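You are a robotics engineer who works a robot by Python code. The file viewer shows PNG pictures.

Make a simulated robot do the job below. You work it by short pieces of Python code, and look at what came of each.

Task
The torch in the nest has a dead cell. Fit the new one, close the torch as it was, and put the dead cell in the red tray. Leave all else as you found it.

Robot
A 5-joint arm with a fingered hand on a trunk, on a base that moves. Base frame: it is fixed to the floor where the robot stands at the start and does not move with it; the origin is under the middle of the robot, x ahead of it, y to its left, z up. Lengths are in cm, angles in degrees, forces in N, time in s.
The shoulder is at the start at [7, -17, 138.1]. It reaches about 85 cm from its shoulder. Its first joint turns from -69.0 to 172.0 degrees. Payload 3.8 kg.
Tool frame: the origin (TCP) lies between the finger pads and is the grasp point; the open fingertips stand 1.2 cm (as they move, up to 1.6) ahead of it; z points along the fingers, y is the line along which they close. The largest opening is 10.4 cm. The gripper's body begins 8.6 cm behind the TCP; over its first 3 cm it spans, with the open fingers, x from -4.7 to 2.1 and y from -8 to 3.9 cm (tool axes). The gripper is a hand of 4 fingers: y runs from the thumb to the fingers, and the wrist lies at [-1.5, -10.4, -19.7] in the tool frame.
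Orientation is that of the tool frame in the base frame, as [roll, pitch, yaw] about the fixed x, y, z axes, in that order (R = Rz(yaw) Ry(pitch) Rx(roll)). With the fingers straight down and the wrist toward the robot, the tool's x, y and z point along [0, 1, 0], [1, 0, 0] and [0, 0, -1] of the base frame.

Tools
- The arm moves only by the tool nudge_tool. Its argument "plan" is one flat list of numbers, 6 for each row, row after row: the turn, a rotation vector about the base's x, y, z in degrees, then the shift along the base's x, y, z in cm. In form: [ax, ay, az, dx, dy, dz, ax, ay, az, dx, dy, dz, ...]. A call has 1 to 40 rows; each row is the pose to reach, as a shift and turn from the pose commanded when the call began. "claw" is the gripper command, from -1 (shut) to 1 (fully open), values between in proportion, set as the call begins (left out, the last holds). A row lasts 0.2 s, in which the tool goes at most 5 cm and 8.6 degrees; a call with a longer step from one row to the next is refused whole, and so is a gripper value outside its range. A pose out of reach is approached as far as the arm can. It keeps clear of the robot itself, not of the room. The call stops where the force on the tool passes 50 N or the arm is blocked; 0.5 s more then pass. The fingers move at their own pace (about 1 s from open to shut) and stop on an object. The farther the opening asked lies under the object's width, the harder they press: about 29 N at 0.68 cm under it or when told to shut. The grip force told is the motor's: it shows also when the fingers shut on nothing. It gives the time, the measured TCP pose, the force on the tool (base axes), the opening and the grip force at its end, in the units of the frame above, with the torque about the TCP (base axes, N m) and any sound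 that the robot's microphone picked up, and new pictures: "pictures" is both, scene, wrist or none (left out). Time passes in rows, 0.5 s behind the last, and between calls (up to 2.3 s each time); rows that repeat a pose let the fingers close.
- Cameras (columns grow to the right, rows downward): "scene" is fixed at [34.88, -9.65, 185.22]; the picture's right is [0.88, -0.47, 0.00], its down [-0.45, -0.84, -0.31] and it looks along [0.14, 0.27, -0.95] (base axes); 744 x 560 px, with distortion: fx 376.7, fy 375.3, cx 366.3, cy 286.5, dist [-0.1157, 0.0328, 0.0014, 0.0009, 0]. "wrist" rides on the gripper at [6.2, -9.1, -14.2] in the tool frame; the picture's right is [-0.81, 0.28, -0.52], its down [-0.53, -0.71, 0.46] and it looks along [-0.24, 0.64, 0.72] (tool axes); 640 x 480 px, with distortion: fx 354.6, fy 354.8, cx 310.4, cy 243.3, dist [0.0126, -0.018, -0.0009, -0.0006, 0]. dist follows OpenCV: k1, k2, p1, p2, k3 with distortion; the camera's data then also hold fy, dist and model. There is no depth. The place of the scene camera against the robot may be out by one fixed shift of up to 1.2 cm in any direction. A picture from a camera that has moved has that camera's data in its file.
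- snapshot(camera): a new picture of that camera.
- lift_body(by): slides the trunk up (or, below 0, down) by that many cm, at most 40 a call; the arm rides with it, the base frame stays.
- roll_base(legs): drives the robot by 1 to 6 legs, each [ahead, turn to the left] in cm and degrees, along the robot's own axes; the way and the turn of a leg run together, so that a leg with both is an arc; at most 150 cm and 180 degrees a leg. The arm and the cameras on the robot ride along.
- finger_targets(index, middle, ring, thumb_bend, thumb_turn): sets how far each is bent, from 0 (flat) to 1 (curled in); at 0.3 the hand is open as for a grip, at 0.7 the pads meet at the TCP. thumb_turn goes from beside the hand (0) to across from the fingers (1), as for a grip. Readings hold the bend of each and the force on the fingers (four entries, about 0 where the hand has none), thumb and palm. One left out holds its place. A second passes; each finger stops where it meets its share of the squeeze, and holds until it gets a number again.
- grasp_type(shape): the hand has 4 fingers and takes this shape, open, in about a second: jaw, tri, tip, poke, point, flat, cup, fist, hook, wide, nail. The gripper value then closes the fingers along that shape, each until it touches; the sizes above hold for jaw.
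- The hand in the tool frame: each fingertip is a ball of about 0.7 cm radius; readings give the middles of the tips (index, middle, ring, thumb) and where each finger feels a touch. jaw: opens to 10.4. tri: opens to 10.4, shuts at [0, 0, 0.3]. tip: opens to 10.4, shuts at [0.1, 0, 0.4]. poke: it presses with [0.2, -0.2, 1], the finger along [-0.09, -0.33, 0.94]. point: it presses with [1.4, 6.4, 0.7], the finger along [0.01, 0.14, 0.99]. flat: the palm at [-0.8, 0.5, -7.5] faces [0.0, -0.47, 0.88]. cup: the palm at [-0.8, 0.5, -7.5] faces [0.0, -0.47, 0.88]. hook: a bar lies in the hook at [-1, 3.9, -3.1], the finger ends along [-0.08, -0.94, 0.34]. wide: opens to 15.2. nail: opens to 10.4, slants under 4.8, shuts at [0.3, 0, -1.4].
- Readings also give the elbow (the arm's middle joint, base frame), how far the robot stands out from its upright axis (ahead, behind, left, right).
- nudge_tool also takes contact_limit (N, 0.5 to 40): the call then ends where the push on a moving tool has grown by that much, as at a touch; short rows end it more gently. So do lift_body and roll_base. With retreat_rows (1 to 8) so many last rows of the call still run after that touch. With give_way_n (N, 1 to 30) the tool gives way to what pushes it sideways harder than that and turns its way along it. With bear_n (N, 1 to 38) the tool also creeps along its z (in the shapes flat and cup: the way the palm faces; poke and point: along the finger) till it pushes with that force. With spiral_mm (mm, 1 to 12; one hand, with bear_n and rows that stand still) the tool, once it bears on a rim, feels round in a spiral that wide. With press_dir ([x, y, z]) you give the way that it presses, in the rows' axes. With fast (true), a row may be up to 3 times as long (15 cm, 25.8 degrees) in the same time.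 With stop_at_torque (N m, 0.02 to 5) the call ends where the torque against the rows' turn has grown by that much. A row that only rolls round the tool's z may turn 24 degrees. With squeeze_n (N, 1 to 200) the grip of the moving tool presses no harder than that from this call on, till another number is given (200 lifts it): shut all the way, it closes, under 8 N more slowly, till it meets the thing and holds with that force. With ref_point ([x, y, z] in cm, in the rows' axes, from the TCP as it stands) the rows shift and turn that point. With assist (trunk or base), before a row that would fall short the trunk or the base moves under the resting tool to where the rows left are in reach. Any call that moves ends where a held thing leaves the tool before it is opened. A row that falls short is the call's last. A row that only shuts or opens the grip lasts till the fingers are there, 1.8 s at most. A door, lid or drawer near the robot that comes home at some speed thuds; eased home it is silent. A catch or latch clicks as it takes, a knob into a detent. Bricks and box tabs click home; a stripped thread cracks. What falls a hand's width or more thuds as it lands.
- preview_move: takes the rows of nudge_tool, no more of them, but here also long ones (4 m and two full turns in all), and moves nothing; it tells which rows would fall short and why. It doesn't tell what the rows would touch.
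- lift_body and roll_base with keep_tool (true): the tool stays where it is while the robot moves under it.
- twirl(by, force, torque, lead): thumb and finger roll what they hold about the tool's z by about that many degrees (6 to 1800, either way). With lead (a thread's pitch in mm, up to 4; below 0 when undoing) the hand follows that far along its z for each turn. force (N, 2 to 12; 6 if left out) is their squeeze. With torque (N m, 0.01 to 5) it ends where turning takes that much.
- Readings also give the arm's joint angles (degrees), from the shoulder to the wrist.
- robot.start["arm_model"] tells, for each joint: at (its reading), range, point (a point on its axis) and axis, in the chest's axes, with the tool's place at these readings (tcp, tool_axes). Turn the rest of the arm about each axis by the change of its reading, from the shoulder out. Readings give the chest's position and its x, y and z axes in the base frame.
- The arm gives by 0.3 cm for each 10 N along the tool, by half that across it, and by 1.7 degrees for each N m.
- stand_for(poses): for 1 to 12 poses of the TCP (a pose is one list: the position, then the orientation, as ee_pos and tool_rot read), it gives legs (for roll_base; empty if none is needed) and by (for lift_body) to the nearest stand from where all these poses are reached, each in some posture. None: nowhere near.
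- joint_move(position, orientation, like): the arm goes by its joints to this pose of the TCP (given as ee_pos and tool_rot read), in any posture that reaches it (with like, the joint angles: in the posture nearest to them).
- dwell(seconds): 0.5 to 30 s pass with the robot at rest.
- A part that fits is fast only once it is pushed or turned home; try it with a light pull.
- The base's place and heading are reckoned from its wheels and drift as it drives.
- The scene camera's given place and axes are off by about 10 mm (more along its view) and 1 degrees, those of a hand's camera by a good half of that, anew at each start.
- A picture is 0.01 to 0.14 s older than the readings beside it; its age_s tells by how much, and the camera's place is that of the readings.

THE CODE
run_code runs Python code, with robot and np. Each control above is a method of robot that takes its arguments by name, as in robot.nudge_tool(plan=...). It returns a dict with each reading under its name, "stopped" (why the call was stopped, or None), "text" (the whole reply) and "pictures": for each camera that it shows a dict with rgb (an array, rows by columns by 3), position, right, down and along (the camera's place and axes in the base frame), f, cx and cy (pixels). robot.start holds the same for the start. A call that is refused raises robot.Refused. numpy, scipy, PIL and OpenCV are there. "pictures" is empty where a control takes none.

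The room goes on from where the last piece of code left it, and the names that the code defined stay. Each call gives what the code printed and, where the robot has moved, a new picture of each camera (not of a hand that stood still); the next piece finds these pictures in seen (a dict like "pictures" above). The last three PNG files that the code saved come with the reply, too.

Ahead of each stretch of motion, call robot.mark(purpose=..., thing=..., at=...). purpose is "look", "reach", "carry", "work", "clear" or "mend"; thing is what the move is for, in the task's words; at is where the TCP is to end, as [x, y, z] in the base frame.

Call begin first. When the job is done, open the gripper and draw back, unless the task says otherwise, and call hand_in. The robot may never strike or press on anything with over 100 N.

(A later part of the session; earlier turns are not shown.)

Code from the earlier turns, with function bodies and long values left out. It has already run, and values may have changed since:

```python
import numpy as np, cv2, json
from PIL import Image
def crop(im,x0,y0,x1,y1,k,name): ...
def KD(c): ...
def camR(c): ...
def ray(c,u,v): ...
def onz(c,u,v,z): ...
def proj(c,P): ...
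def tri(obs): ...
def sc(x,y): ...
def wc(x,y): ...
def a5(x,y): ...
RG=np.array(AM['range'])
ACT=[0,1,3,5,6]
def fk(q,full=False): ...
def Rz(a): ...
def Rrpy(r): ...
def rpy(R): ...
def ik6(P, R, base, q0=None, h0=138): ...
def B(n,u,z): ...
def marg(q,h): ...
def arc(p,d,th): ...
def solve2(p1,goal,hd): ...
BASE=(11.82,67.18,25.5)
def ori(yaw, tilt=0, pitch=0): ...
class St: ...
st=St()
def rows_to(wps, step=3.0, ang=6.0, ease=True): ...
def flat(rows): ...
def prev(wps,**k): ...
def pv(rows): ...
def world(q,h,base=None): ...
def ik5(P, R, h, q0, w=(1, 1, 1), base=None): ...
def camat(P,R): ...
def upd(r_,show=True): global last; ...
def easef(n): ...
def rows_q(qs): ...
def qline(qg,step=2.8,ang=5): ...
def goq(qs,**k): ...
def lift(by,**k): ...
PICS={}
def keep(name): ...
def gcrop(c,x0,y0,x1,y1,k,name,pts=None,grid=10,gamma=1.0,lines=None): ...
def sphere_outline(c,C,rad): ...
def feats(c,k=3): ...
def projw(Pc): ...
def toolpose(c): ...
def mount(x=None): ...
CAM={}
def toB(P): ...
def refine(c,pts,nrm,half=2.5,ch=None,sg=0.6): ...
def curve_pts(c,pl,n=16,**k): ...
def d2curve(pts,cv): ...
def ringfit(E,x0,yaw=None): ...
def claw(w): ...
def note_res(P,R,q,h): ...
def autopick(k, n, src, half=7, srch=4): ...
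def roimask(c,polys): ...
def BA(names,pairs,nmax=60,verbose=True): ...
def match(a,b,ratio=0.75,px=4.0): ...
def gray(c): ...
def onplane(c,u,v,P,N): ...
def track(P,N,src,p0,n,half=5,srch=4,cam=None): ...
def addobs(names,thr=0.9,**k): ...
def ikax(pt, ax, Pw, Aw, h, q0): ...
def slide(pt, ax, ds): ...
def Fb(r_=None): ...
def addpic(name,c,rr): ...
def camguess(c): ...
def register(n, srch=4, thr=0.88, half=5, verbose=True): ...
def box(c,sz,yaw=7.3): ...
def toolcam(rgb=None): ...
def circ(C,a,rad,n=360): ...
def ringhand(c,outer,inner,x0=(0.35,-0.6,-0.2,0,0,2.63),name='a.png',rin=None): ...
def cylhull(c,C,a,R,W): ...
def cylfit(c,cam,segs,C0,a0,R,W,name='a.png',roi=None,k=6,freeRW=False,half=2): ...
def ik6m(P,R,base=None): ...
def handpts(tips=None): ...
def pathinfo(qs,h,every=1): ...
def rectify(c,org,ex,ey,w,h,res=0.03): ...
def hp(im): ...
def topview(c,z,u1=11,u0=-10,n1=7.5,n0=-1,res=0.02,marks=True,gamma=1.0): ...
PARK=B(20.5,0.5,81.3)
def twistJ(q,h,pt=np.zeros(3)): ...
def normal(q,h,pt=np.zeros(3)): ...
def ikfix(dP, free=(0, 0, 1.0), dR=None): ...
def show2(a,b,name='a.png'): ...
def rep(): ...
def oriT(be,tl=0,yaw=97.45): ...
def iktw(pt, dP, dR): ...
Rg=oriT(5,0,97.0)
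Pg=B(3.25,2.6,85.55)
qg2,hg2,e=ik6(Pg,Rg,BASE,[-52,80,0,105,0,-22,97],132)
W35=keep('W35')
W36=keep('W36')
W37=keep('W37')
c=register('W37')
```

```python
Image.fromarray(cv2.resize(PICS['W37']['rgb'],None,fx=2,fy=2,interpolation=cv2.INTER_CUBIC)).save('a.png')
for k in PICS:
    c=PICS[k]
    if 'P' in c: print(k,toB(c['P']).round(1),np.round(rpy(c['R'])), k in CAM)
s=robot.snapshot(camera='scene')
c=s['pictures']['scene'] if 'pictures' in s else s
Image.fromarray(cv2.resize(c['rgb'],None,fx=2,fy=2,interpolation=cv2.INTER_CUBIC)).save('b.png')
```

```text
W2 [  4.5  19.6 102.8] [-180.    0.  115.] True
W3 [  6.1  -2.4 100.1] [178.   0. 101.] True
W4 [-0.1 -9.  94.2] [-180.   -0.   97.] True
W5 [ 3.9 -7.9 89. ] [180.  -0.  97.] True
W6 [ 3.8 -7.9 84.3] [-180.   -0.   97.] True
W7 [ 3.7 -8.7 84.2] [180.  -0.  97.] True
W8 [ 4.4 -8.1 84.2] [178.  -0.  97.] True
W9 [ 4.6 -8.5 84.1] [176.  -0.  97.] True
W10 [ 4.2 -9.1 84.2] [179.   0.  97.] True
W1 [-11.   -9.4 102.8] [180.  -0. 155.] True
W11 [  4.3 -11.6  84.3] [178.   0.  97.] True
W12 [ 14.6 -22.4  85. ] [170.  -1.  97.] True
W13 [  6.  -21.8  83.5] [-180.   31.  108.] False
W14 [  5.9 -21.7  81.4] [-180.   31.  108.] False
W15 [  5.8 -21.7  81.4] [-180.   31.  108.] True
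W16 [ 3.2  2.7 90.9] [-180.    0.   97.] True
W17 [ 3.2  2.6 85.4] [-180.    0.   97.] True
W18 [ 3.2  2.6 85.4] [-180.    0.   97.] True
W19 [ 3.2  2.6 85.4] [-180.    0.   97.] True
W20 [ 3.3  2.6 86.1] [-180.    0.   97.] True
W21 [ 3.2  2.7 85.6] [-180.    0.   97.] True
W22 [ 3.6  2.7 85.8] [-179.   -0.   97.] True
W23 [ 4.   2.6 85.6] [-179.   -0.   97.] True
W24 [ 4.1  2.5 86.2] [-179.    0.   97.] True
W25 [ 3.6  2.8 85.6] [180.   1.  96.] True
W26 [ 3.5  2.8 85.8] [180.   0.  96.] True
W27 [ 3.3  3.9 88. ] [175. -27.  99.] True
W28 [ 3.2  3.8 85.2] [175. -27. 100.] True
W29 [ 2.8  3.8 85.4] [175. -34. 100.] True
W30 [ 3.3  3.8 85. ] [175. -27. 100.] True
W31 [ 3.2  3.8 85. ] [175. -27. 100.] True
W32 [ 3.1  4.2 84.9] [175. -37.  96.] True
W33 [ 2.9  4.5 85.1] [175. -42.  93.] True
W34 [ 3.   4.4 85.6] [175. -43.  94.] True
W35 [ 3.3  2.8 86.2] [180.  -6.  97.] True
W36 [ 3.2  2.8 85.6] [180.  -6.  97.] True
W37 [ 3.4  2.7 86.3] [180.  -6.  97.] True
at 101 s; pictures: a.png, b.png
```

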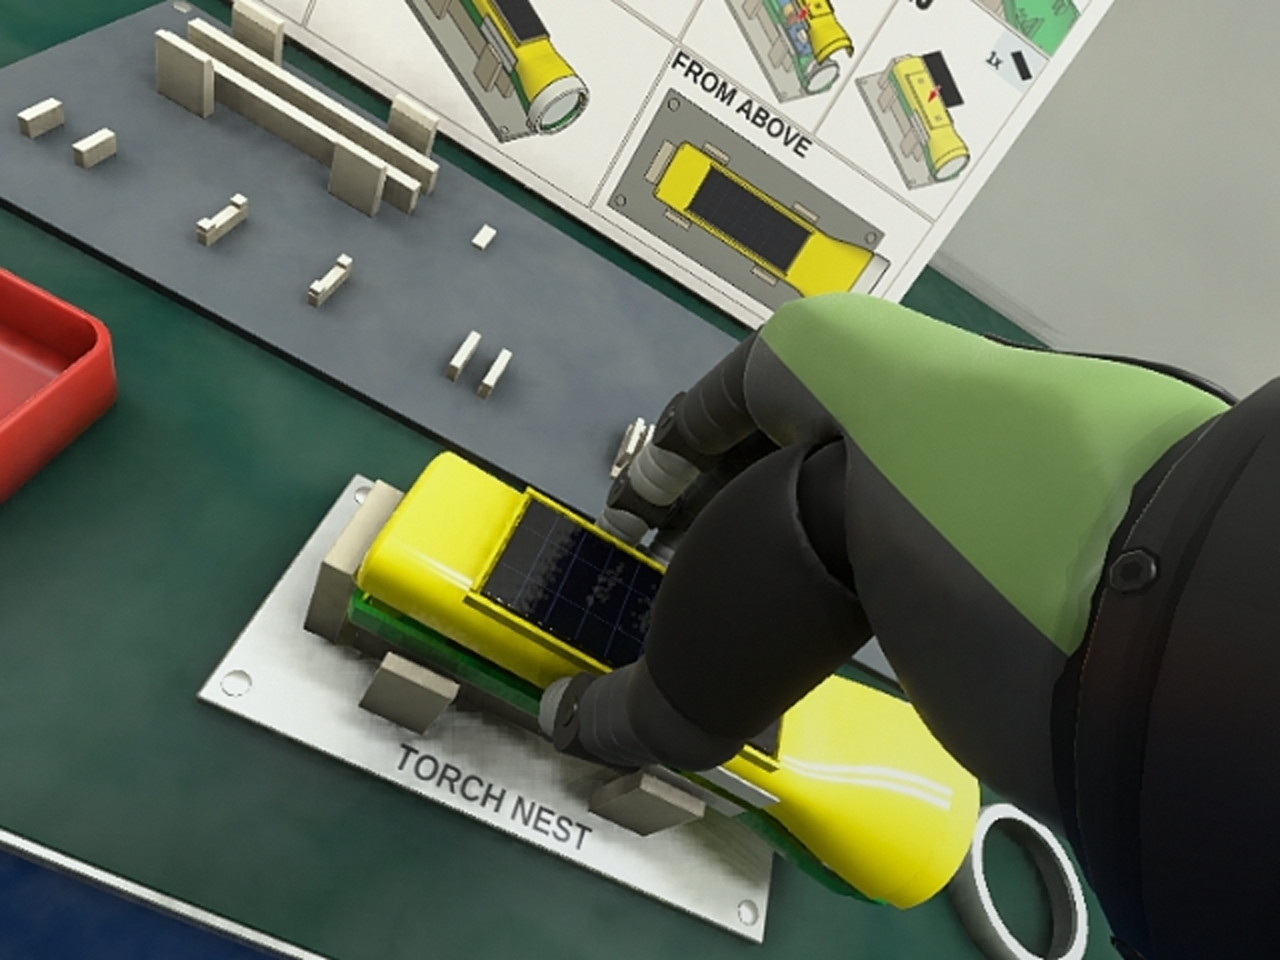

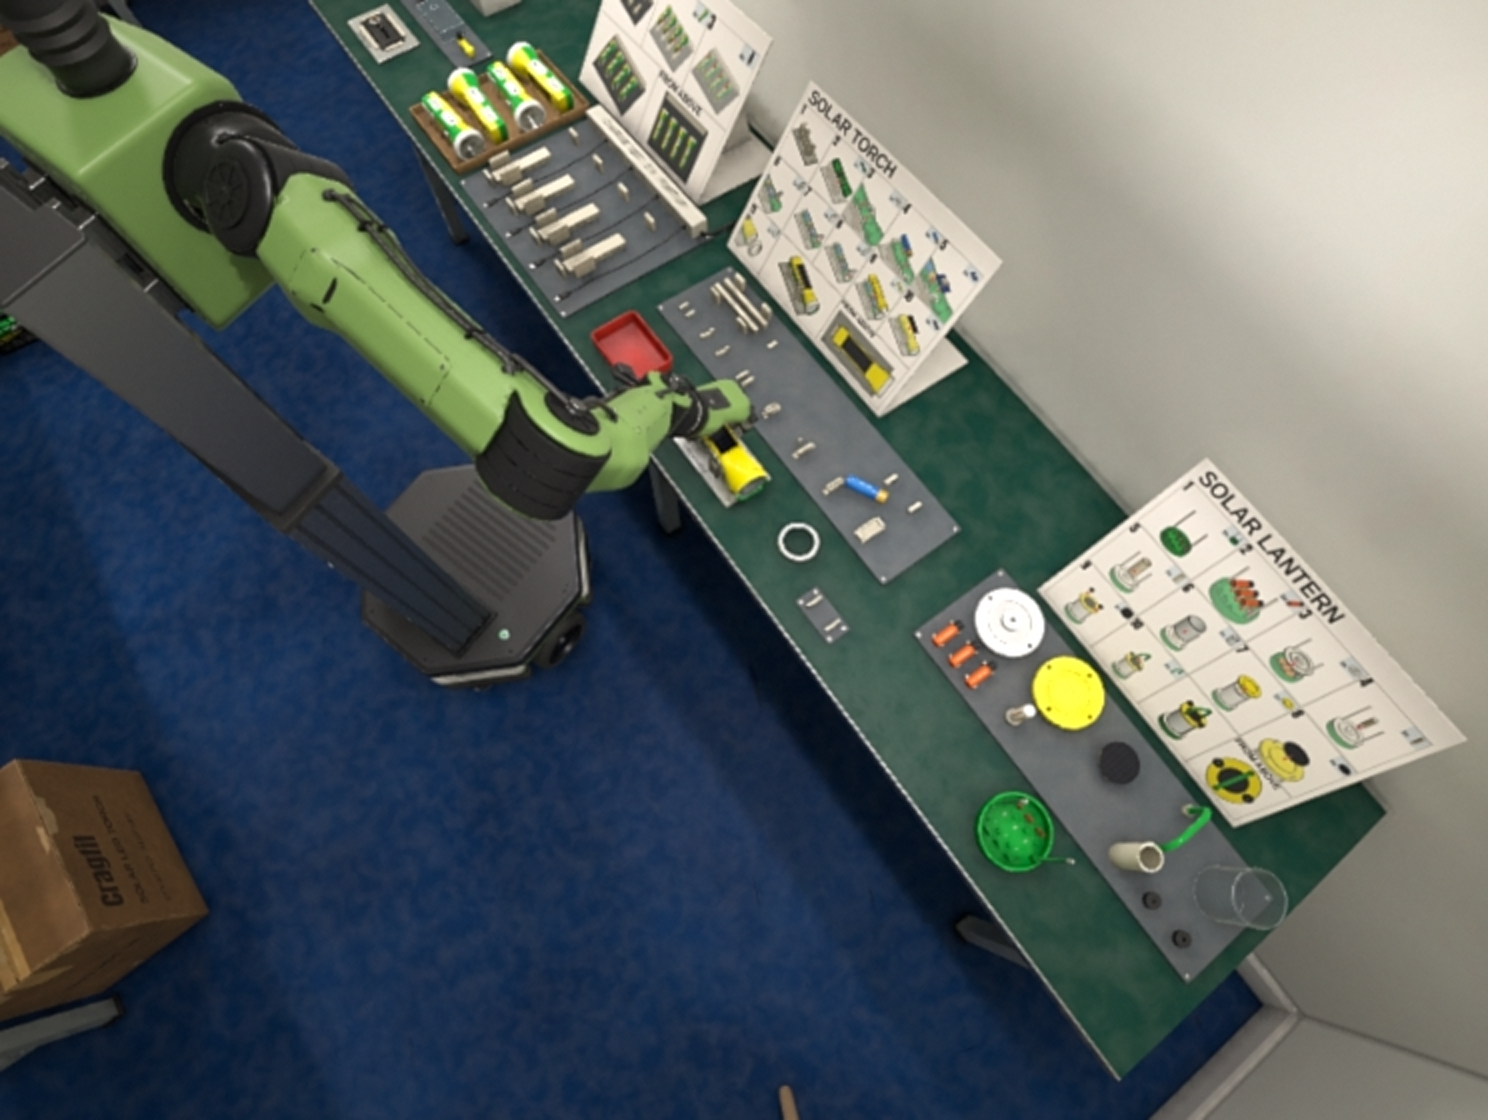

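```python
ims=[]
for k in ['W2','W3','W37']:
    ims.append(topview(CAM[k],80.43,u1=30,u0=-26,n1=30,n0=-6,res=0.05))
Image.fromarray(np.vstack(ims[:2])).save('a.png')
Image.fromarray(cv2.resize(PICS['W2']['rgb'],None,fx=2,fy=2,interpolation=cv2.INTER_CUBIC)).save('b.png')
Image.fromarray(cv2.resize(PICS['W3']['rgb'],None,fx=2,fy=2,interpolation=cv2.INTER_CUBIC)).save('c.png')
```

```text
at 101 s; pictures: a.png, b.png, c.png
```

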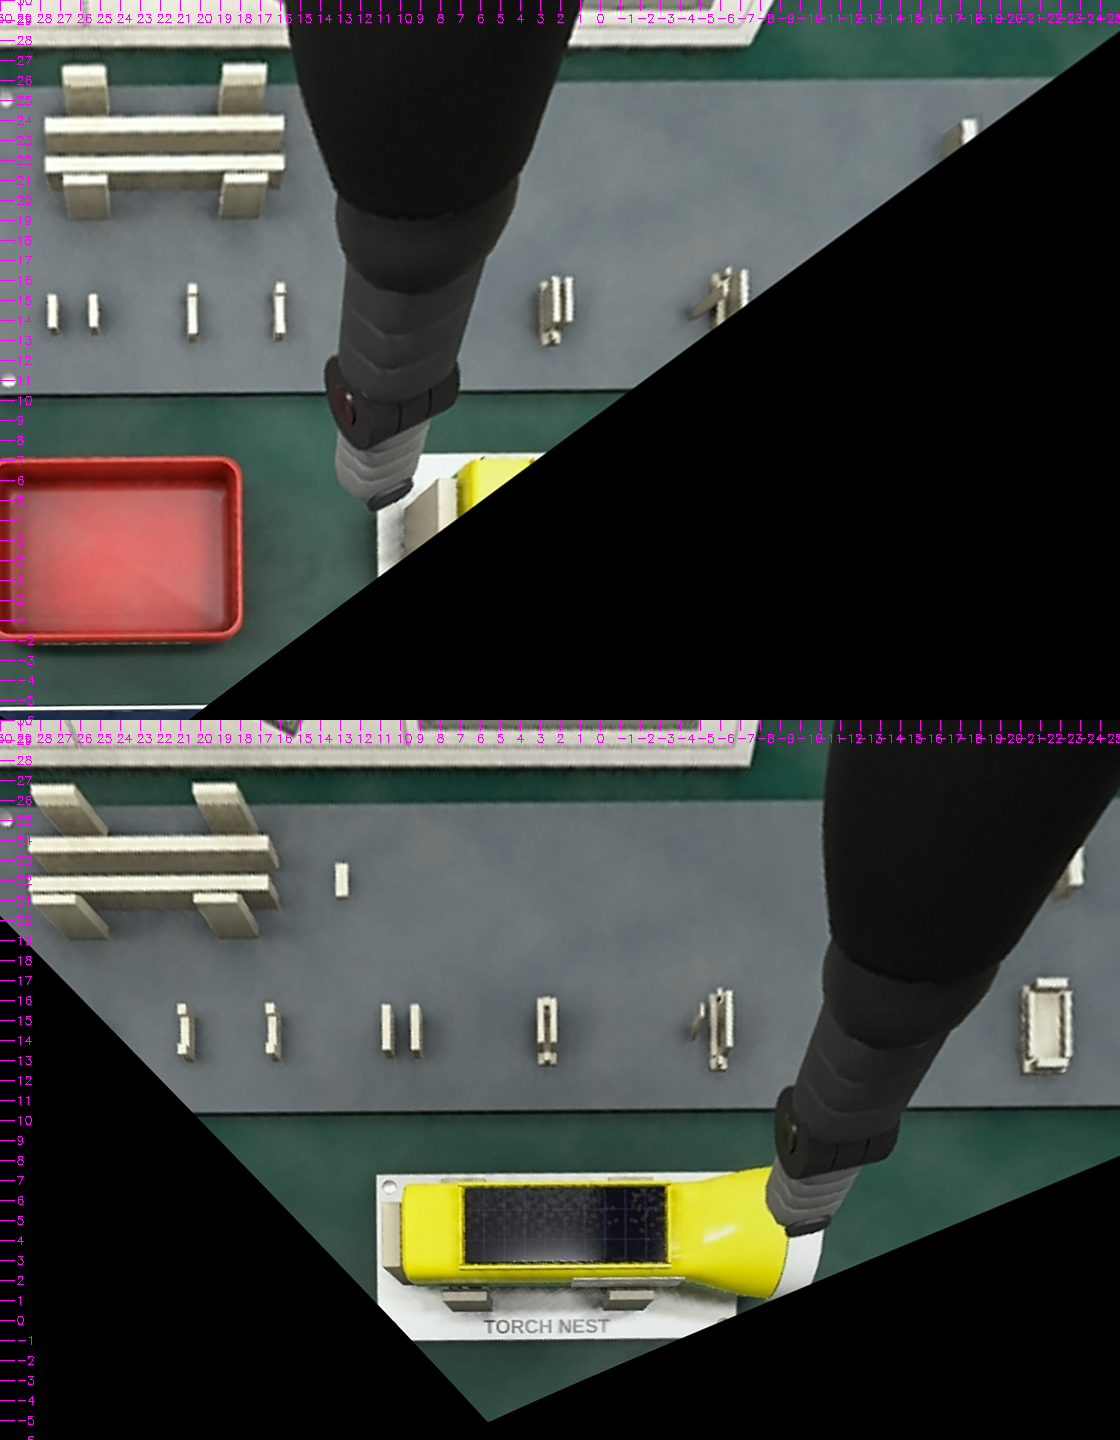

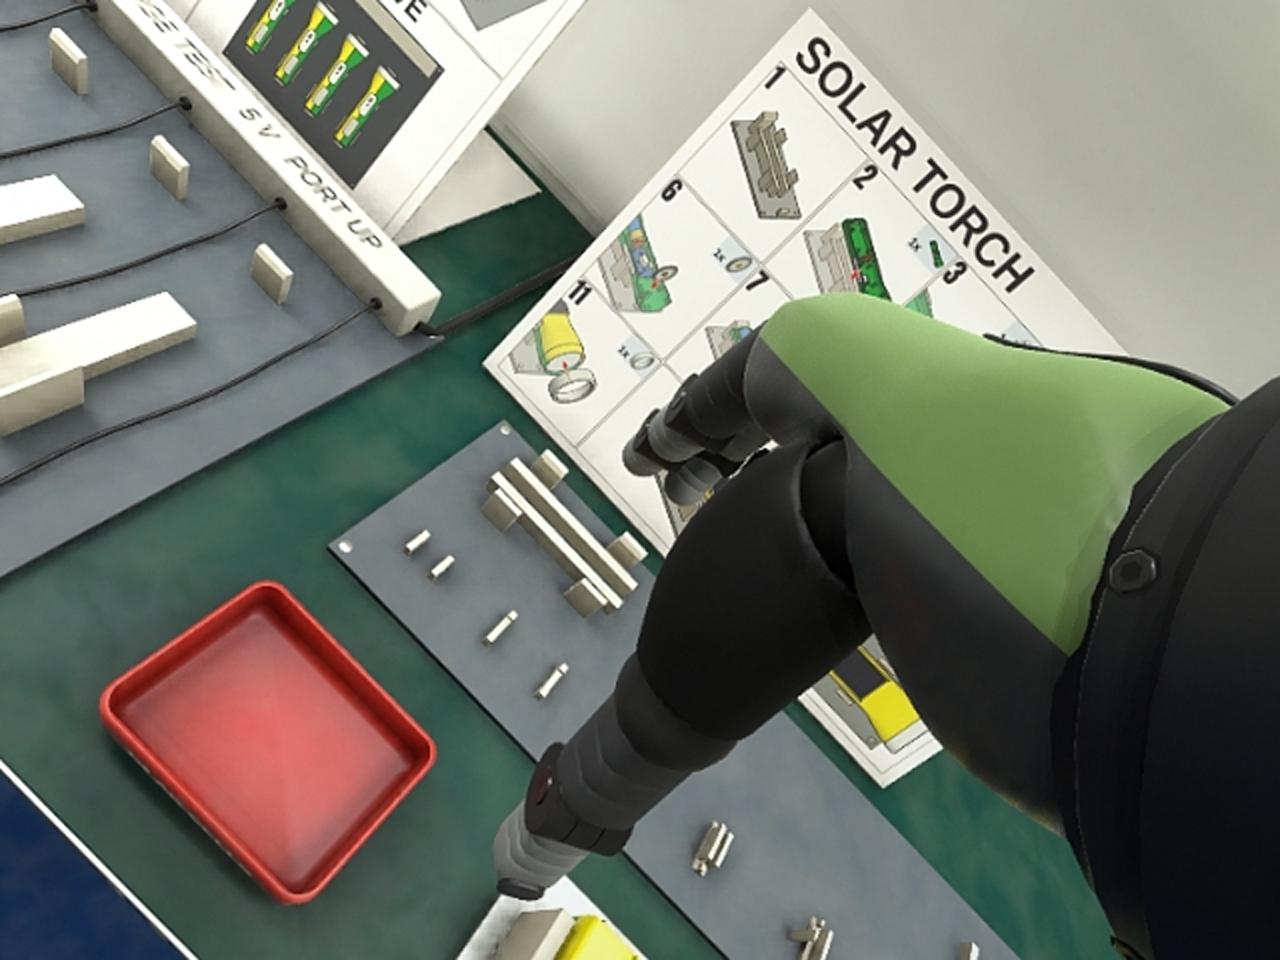

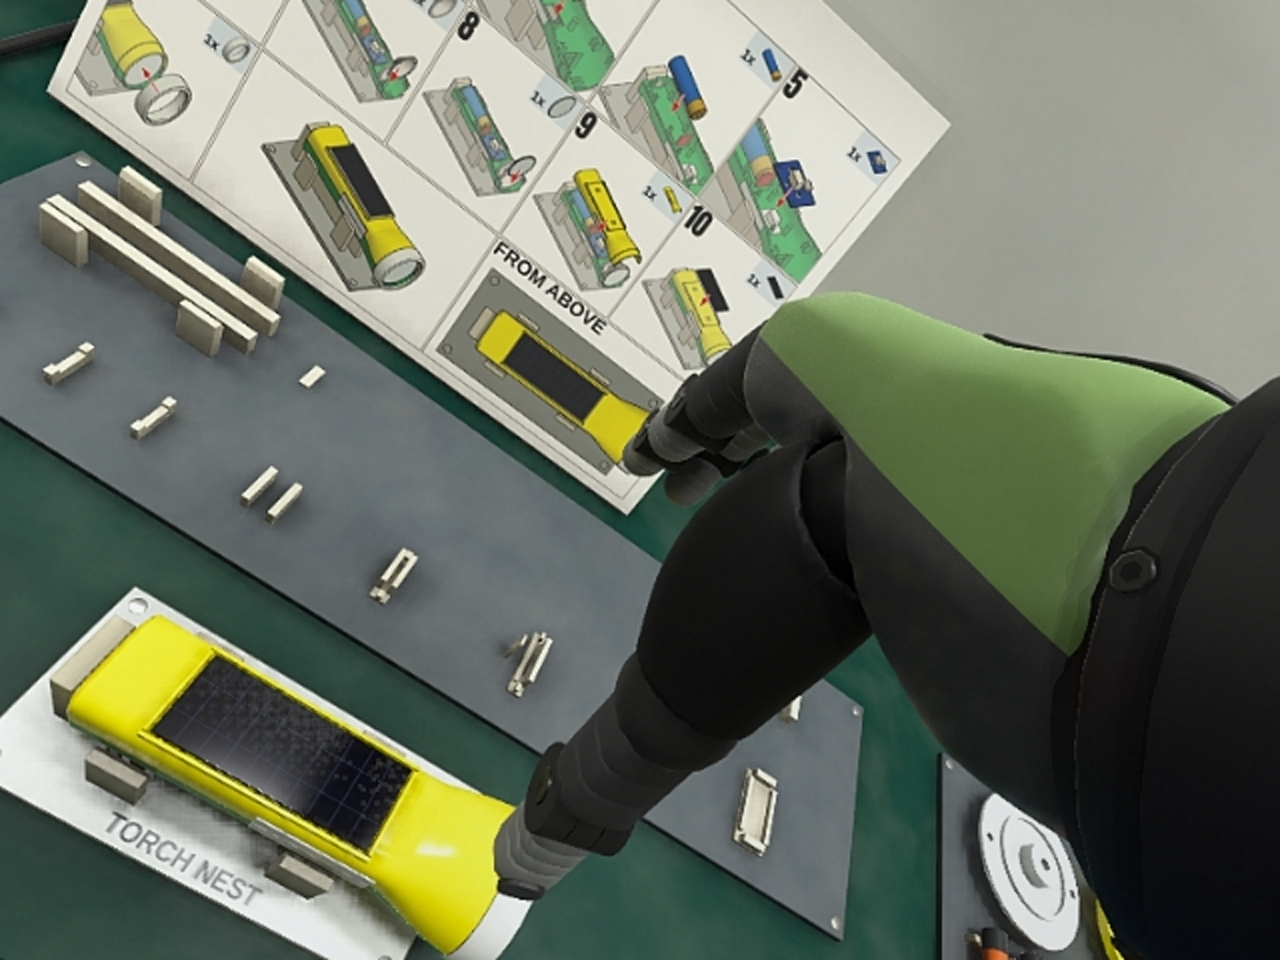

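```python
R36=world(st.q,st.h)[1]
for n,u in [(21.2,0.5),(21.2,2.5),(21.2,-2),(21.2,-4)]:
    q,h,e=ik6(B(n,u,81.5),R36,BASE,st.q,st.h);print(n,u,q[ACT].round(1),round(h,2),e)
qP,hP,e=ik6(B(21.2,0.5,81.5),R36,BASE,st.q,st.h)
pathinfo(qline(qP),st.h+4,1)
```

```text
21.2 0.5 [-56.4 115.   83.5  -1.2 133.2] 117.22 4.448557485525893e-14
21.2 2.5 [-56.7 117.1  86.4  -4.2 135.4] 117.25 5.954721410331173e-14
21.2 -2 [-56.  112.7  79.6   2.8 130.9] 117.06 5.915055955592017e-13
21.2 -4 [-55.8 111.1  76.3   6.2 129.3] 116.8 1.2219512950042098e-12
tcp [ 4.6  2.1 90.8] cam [ -4.5   7.  105.5] body zmin 99.0 tips zmin 90.4 elbow [-21. -11. 132.]
tcp [ 6.5  1.1 91.8] cam [ -2.6   6.  106.5] body zmin 100.0 tips zmin 91.3 elbow [-20. -10. 134.]
tcp [ 9.   0.1 93.2] cam [ -0.1   5.  107.9] body zmin 101.4 tips zmin 92.8 elbow [-17. -10. 136.]
tcp [11.9 -0.6 95. ] cam [  2.7   4.4 109.7] body zmin 103.1 tips zmin 94.5 elbow [-15.  -9. 138.]
tcp [14.8 -0.8 97. ] cam [  5.7   4.2 111.7] body zmin 105.1 tips zmin 96.5 elbow [-12.  -7. 139.]
tcp [17.6 -0.5 99. ] cam [  8.4   4.4 113.6] body zmin 107.1 tips zmin 98.5 elbow [-10.  -6. 141.]
tcp [ 19.8  -0.  100.6] cam [ 10.7   4.9 115.3] body zmin 108.7 tips zmin 100.1 elbow [ -9.  -4. 142.]
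tcp [ 21.2   0.5 101.7] cam [ 12.1   5.4 116.4] body zmin 109.8 tips zmin 101.2 elbow [ -8.  -3. 143.]
at 101 s; pictures: none, as the robot has not moved
```

```python
robot.mark(purpose="carry",thing="upper shell of the torch",at=[float(x) for x in B(21.2,0.5,81.5).round(1)])
lift(3.4,contact_limit=4);rep()
keep('W38');register('W38')
Image.fromarray(cv2.resize(PICS['W38']['rgb'],None,fx=2,fy=2,interpolation=cv2.INTER_CUBIC)).save('a.png')
```

```text
t 103.7 pos [61.07, 40.01, 89.77] rot [179.8, -5.6, 96.9] F [0.6, 0.0, 0.2] T [0.0, 0.01, -0.02] w 3.39 gf 11.8 h 137.08 q [-51.7  78.9 105.9 -22.9  96.9] stop None
    touch: [[0.58, 1.85, 0.41], [-0.99, 1.74, 0.46], [-2.83, 1.75, 0.09], [-0.04, -2.19, 0.31]]
   tips [[0.6, 2.29, 0.36], [-1.07, 2.22, 0.4], [-2.78, 2.22, 0.03], [0.02, -2.86, 0.35]] [5.8, 4.0, 2.1, 0.0, 12.0, 0.1] F n,u,z [ 0.6 -0.1  0.2] T n,u,z [ 0.    0.01 -0.02]
W38 90 med 0.09 d [ 0.05 -0.02  0.02 -0.16  0.02 -0.03] TCP [ 3.33  2.71 89.81] [179.88  -5.41  96.87]
at 104 s; pictures: scene, wrist, a.png
```

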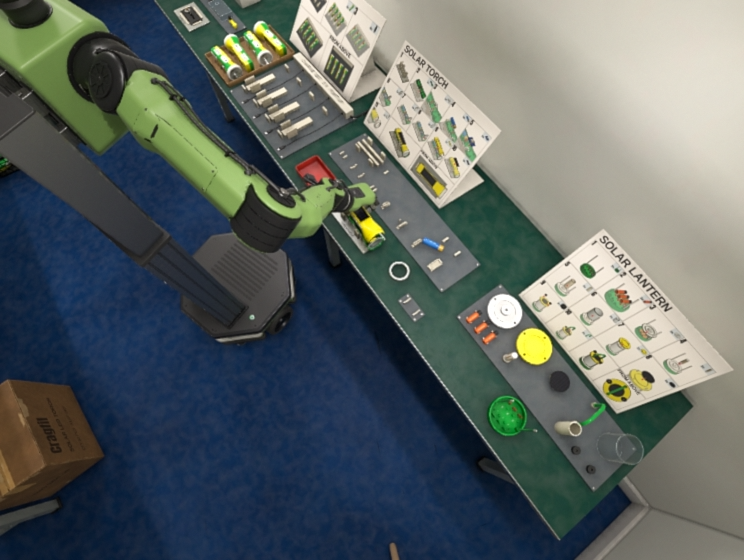

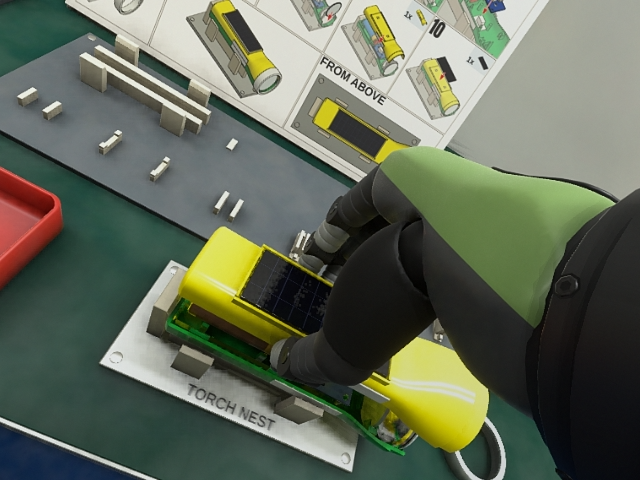

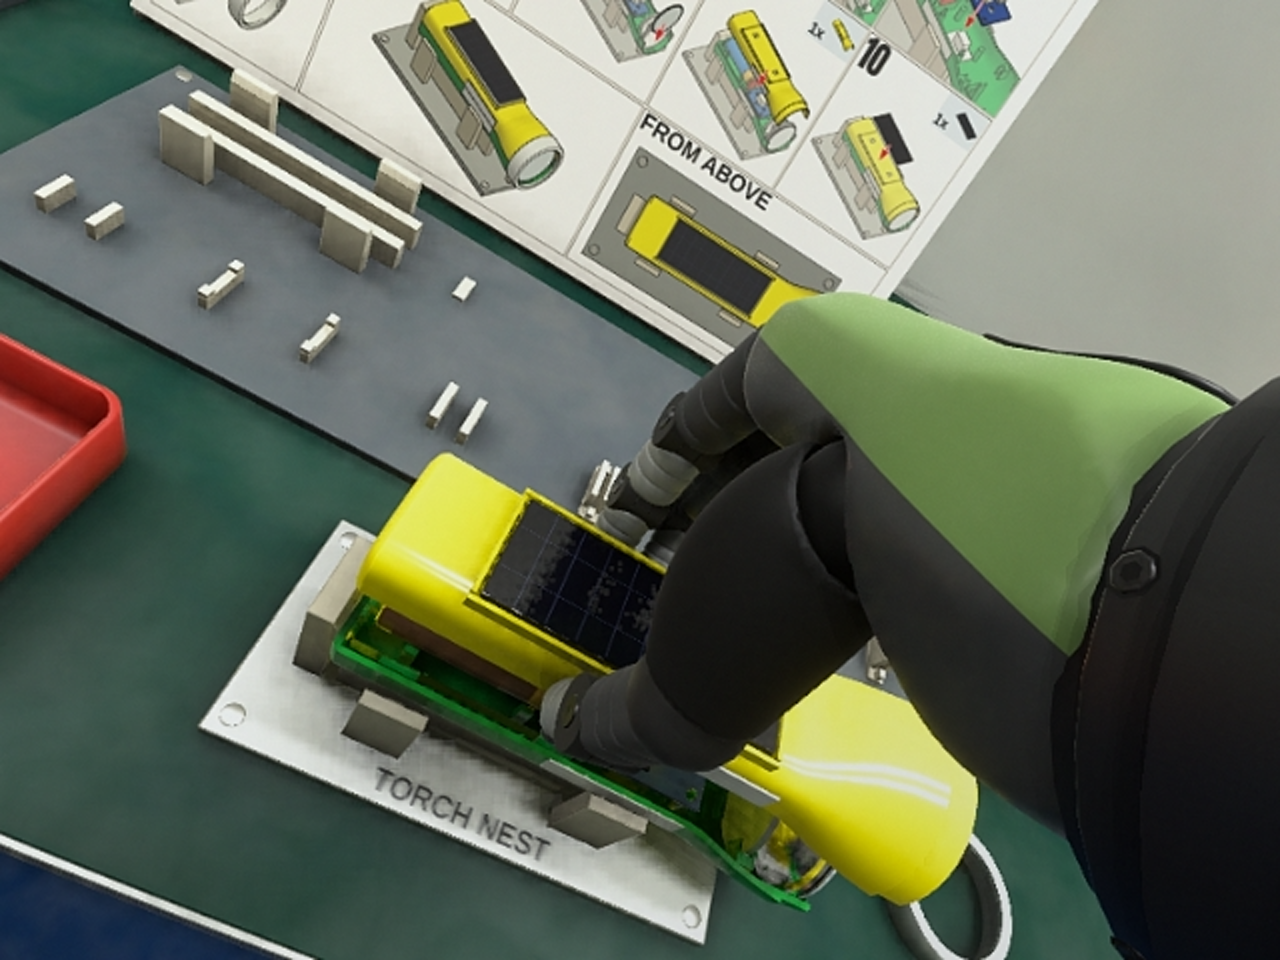

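```python
R36=world(st.q,st.h)[1]
qP,hP,e=ik6(B(21.2,0.5,81.5),R36,BASE,st.q,st.h)
goq(qline(qP));rep()
keep('W39')
lift(83.0-st.P[2]);rep()
keep('W40');register('W40')
Image.fromarray(cv2.resize(PICS['W39']['rgb'],None,fx=2,fy=2,interpolation=cv2.INTER_CUBIC)).save('a.png')
Image.fromarray(cv2.resize(PICS['W40']['rgb'],None,fx=2,fy=2,interpolation=cv2.INTER_CUBIC)).save('b.png')
```

```text
t 105.8 pos [79.25, 40.05, 101.19] rot [179.6, -5.0, 96.9] F [0.0, 0.2, -0.5] T [-0.01, -0.01, -0.02] w 3.39 gf 12.2 h 137.07 q [-56.5 115.1  83.6  -1.7 133.1] stop None
    touch: [[0.58, 1.8, 0.46], [-1.02, 1.78, 0.52], [-2.79, 1.78, 0.15], [0.0, -2.31, 0.27]] | joints allow a turn about the tool's z of: [0.0, 0.0]
   tips [[0.6, 2.29, 0.36], [-1.07, 2.22, 0.4], [-2.78, 2.22, 0.03], [0.02, -2.86, 0.35]] [6.0, 4.0, 2.0, 0.1, 11.9, 0.0] F n,u,z [ 0.   0.2 -0.5] T n,u,z [-0.01 -0.01 -0.02]
t 108.4 pos [79.2, 39.9, 83.22] rot [-180.0, -5.1, 96.9] F [-0.7, 0.3, 0.2] T [0.01, 0.04, -0.03] w 3.38 gf 11.8 h 118.92 q [-56.7 115.3  83.2  -1.1 133.5] stop None
    touch: [[0.52, 1.82, 0.42], [-1.08, 1.71, 0.39], [-2.81, 1.65, 0.1], [0.03, -2.14, 0.24]]
   tips [[0.6, 2.29, 0.36], [-1.07, 2.22, 0.4], [-2.85, 2.24, 0.06], [0.02, -2.86, 0.35]] [6.3, 4.1, 1.3, 0.0, 11.7, 0.0] F n,u,z [-0.7  0.4  0.2] T n,u,z [ 0.02  0.04 -0.03]
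W40 30 med 0.17 d [ 0.05  0.03 -0.07  0.    0.02  0.03] TCP [21.31  0.38 83.16] [-179.94   -5.1    96.86]
at 108 s; pictures: scene, wrist, a.png, b.png
```

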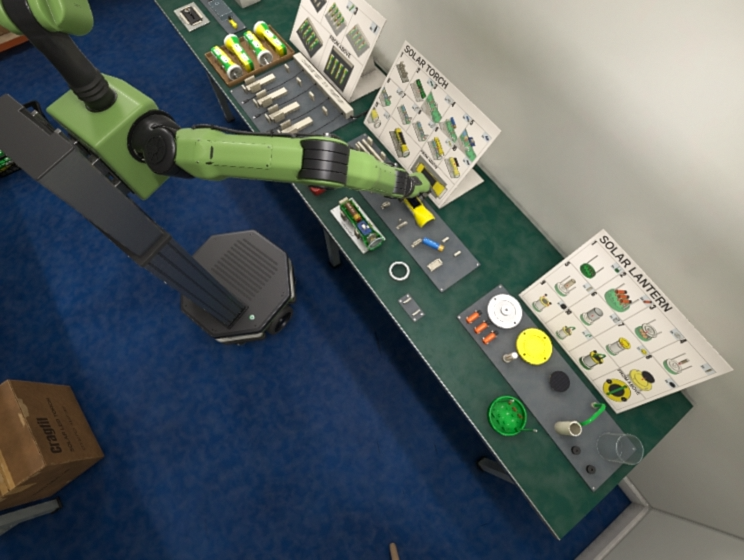

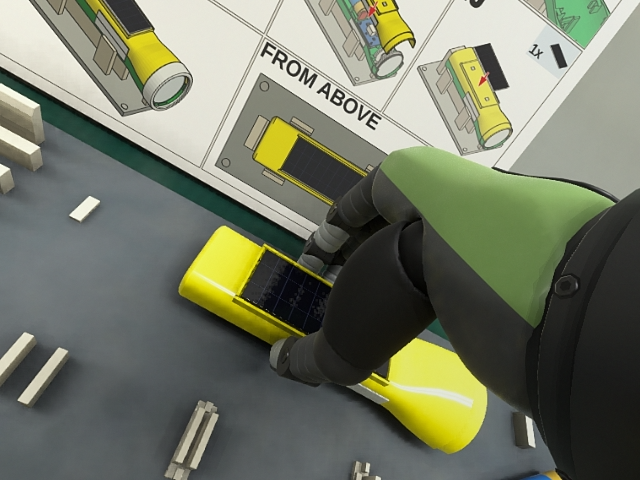

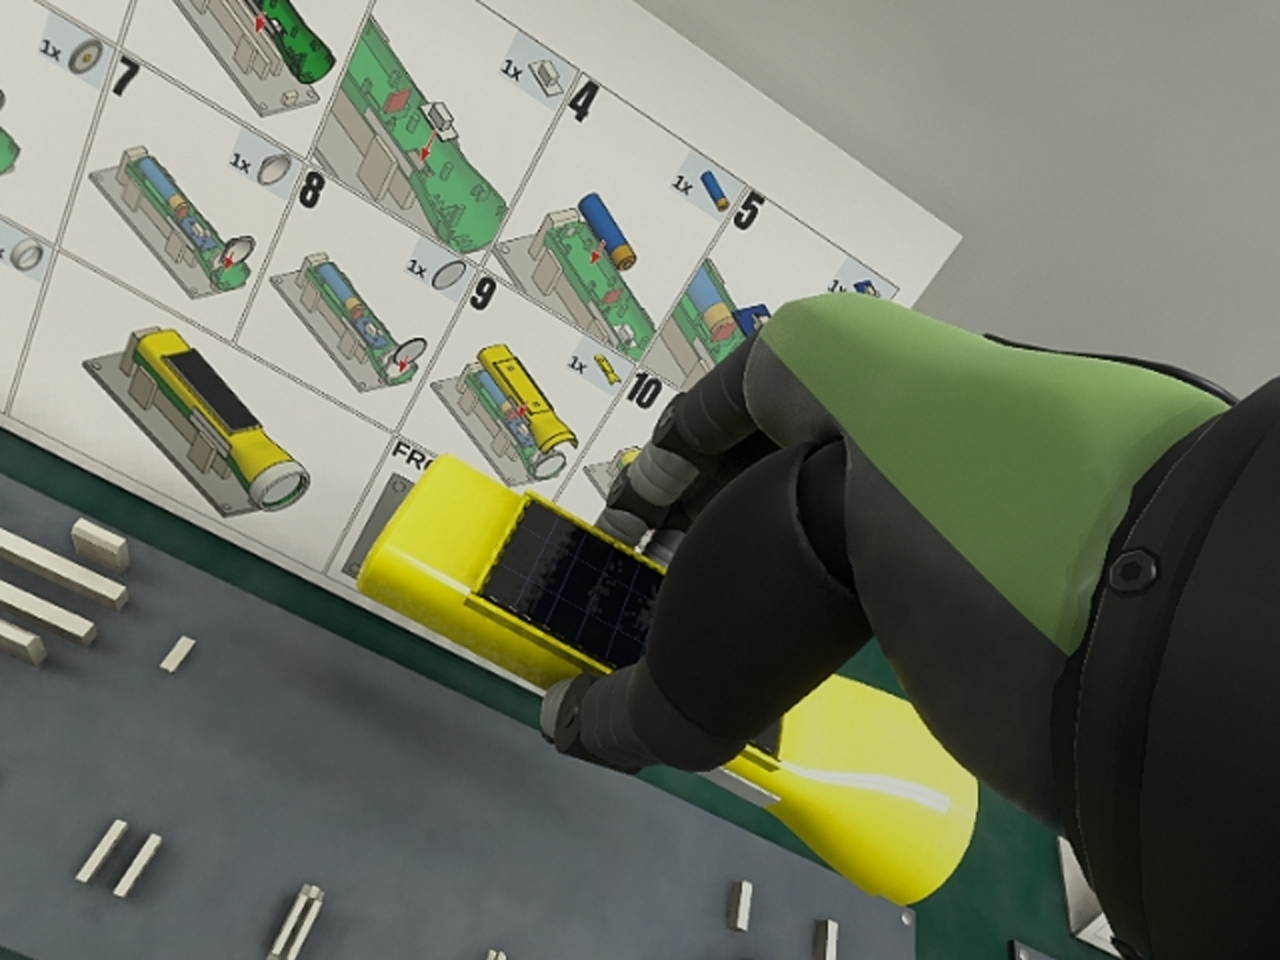

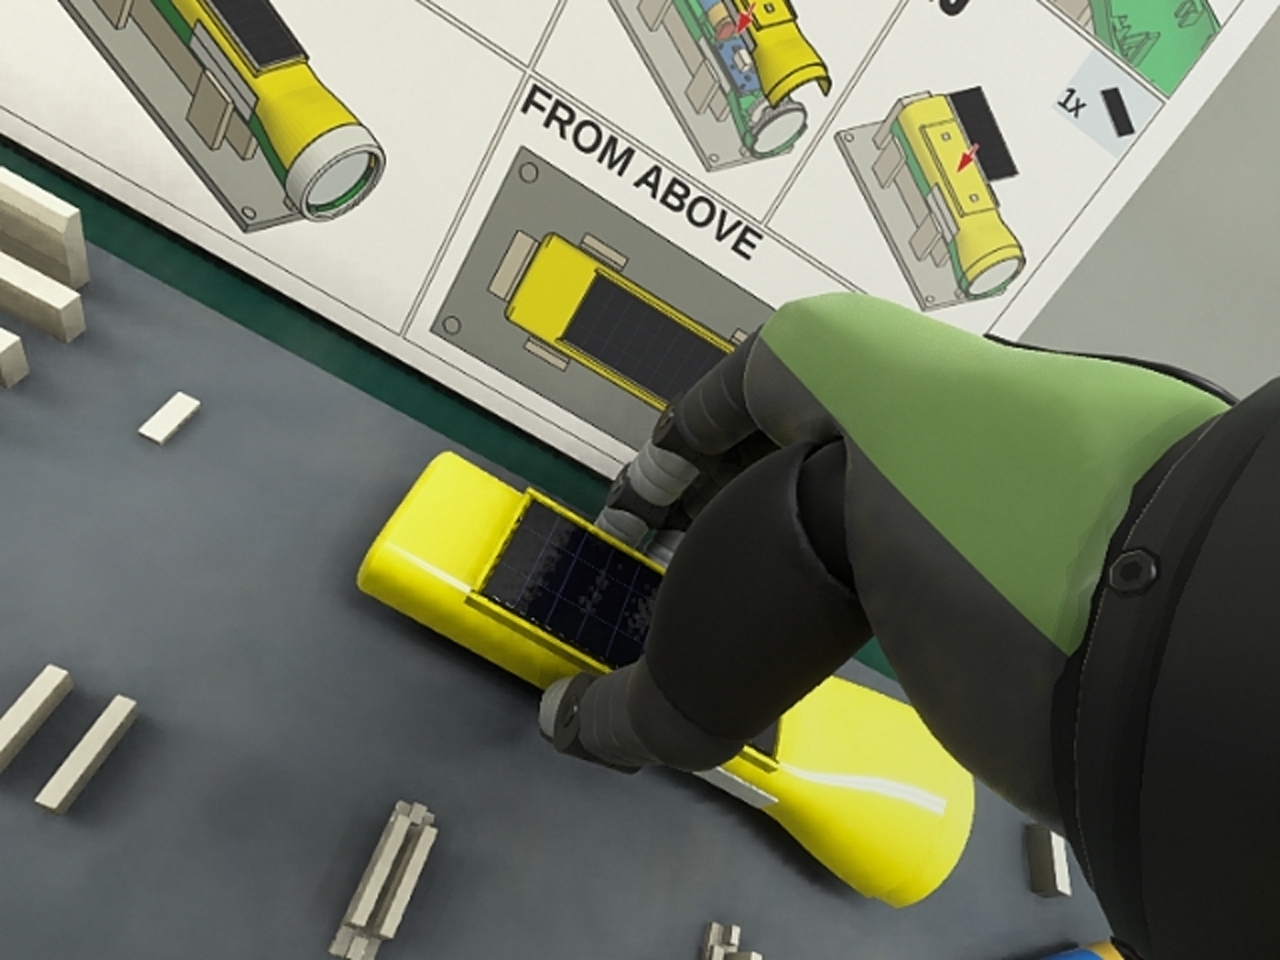

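```python
lift(-1.75,contact_limit=2.0);rep()
keep('W41');register('W41')
Image.fromarray(cv2.resize(PICS['W41']['rgb'],None,fx=2,fy=2,interpolation=cv2.INTER_CUBIC)).save('a.png')
```

```text
t 110.0 pos [79.33, 39.93, 81.95] rot [-180.0, -5.1, 96.9] F [1.3, 1.1, 0.2] T [0.01, -0.05, 0.01] w 3.36 gf 12.2 h 117.7 q [-56.7 115.3  83.3  -1.3 133.5] stop the force on the tool changed by as much as was asked; the commanded pose is now the measured one
    touch: [[0.59, 1.79, 0.4], [-1.1, 1.74, 0.48], [-2.72, 1.73, 0.09], [0.1, -2.29, 0.27]] | stopped: the force on the tool changed by as much as was asked; the commanded pose is now the measured one
   tips [[0.69, 2.19, 0.42], [-1.12, 2.19, 0.47], [-2.68, 2.26, 0.0], [0.02, -2.86, 0.35]] [6.4, 4.2, 1.9, 0.0, 12.2, 0.1] F n,u,z [1.4 0.9 0.2] T n,u,z [ 0.   -0.05  0.01]
W41 30 med 0.17 d [-0.03 -0.    0.01  0.02  0.01  0.04] TCP [21.32  0.36 81.87] [179.96  -5.14  96.92]
at 110 s; pictures: scene, wrist, a.png
```

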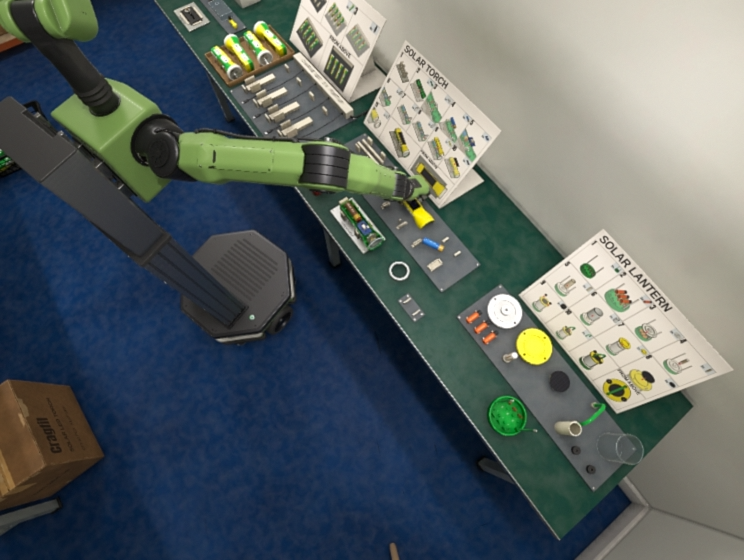

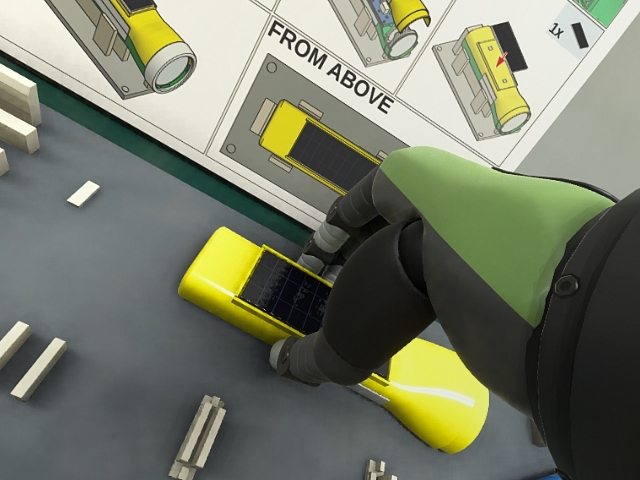

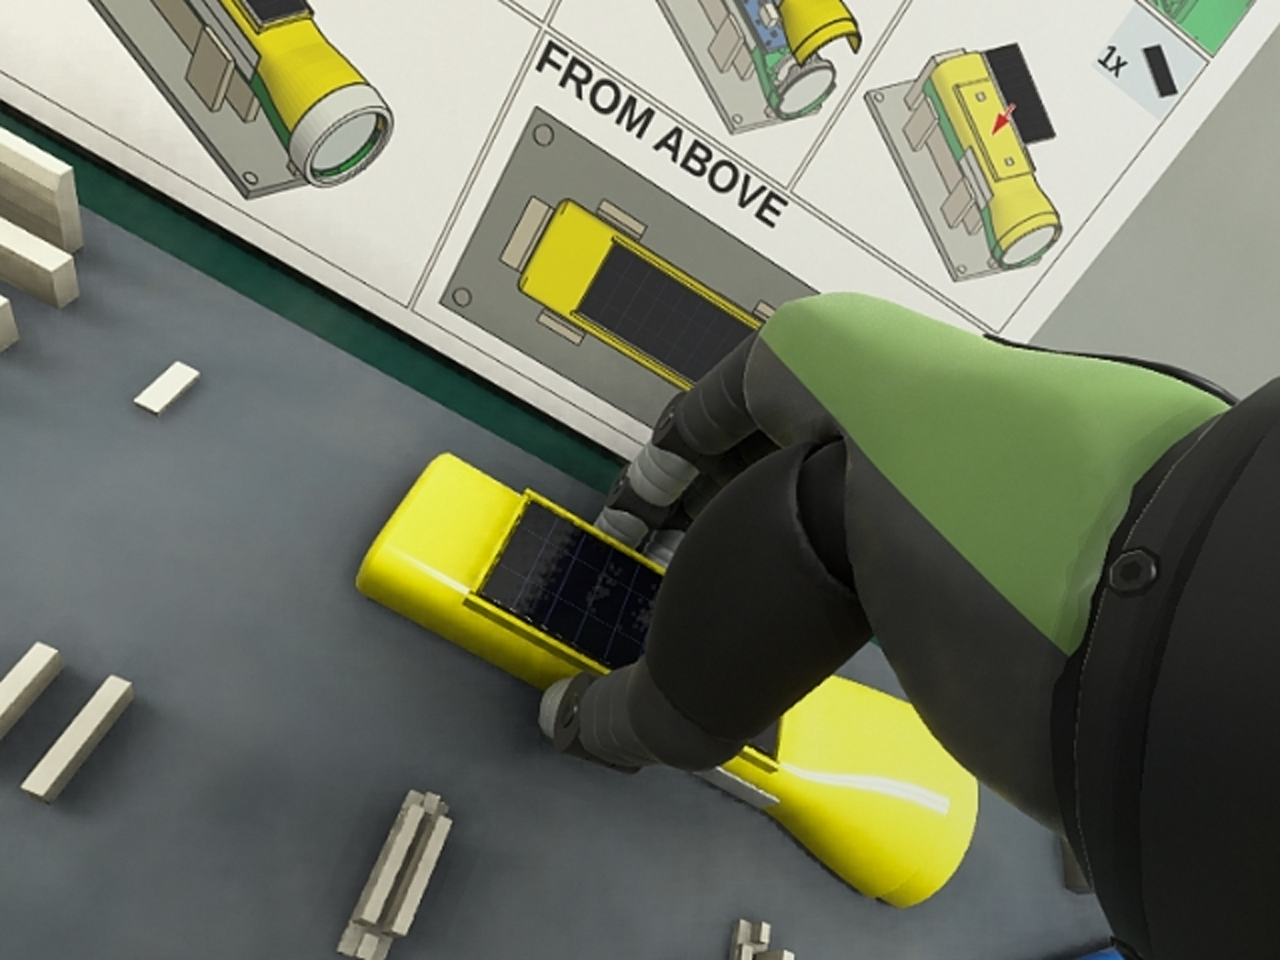

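```python
QPARK=st.q.copy();HPARK=st.h;PPARK=st.P.copy();RPARK=st.R.copy()
robot.mark(purpose="clear",thing="upper shell of the torch",at=[float(x) for x in (st.P+[0,0,19]).round(1)])
upd(robot.nudge_tool(plan=[0]*6,claw=claw(5.8)));rep()
keep('W42');register('W42')
Image.fromarray(cv2.resize(PICS['W42']['rgb'],None,fx=2,fy=2,interpolation=cv2.INTER_CUBIC)).save('a.png')
qC,hC,e=ik6(B(3.3,4.6,92),ori(97.45),BASE,PICS['W38']['q'],137);print(qC[ACT],hC,e)
pathinfo(qline(qC),hC)
```

```text
t 111.2 pos [79.32, 39.91, 81.97] rot [-179.9, -5.1, 96.9] F [0.1, -0.7, 0.2] T [0.02, -0.01, 0.04] w 5.59 gf 0.0 h 117.7 q [-56.7 115.3  83.2  -1.1 133.5] stop None
    mean force: [-0.01, 0.01, -0.25] | joints allow a turn about the tool's z of: [0.0, 0.0]
   tips [[0.53, 3.47, 0.39], [-1.07, 3.58, 0.37], [-2.71, 3.6, 0.01], [-0.01, -3.67, 0.32]] [0.0, 0.1, 0.0, 0.0, 0.1, 0.0] F n,u,z [-0.   0.  -0.2] T n,u,z [ 0.02 -0.01  0.04]
W42 32 med 0.21 d [-0.02  0.01 -0.    0.01 -0.05 -0.03] TCP [21.33  0.35 81.88] [179.97  -5.11  96.85]
[-53.36  84.65 113.72 -34.51  99.15] 137.27214198081884 2.2368868523983614e-14
tcp [ 19.9   0.2 100.4] cam [ 10.8   5.2 115. ] body zmin 108.6 tips zmin 100.0 elbow [ -8.  -4. 142.]
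tcp [17.7  0.  98.8] cam [  8.5   5.2 113.3] body zmin 107.0 tips zmin 98.3 elbow [-10.  -5. 141.]
tcp [14.9  0.2 96.9] cam [  5.7   5.6 111.4] body zmin 105.2 tips zmin 96.5 elbow [-12.  -7. 140.]
tcp [12.   0.8 95.2] cam [  2.7   6.3 109.6] body zmin 103.5 tips zmin 94.8 elbow [-14.  -8. 138.]
tcp [ 9.1  1.7 93.8] cam [ -0.2   7.5 108.1] body zmin 102.2 tips zmin 93.5 elbow [-16.  -9. 137.]
tcp [ 6.5  2.8 92.9] cam [ -2.7   8.7 107.1] body zmin 101.3 tips zmin 92.5 elbow [-18. -10. 135.]
tcp [ 4.5  3.9 92.3] cam [ -4.6   9.9 106.5] body zmin 100.8 tips zmin 91.9 elbow [-19. -10. 134.]
tcp [ 3.3  4.6 92. ] cam [ -5.8  10.7 106.2] body zmin 100.6 tips zmin 91.6 elbow [-20. -11. 133.]
at 111 s; pictures: scene, wrist, a.png
```

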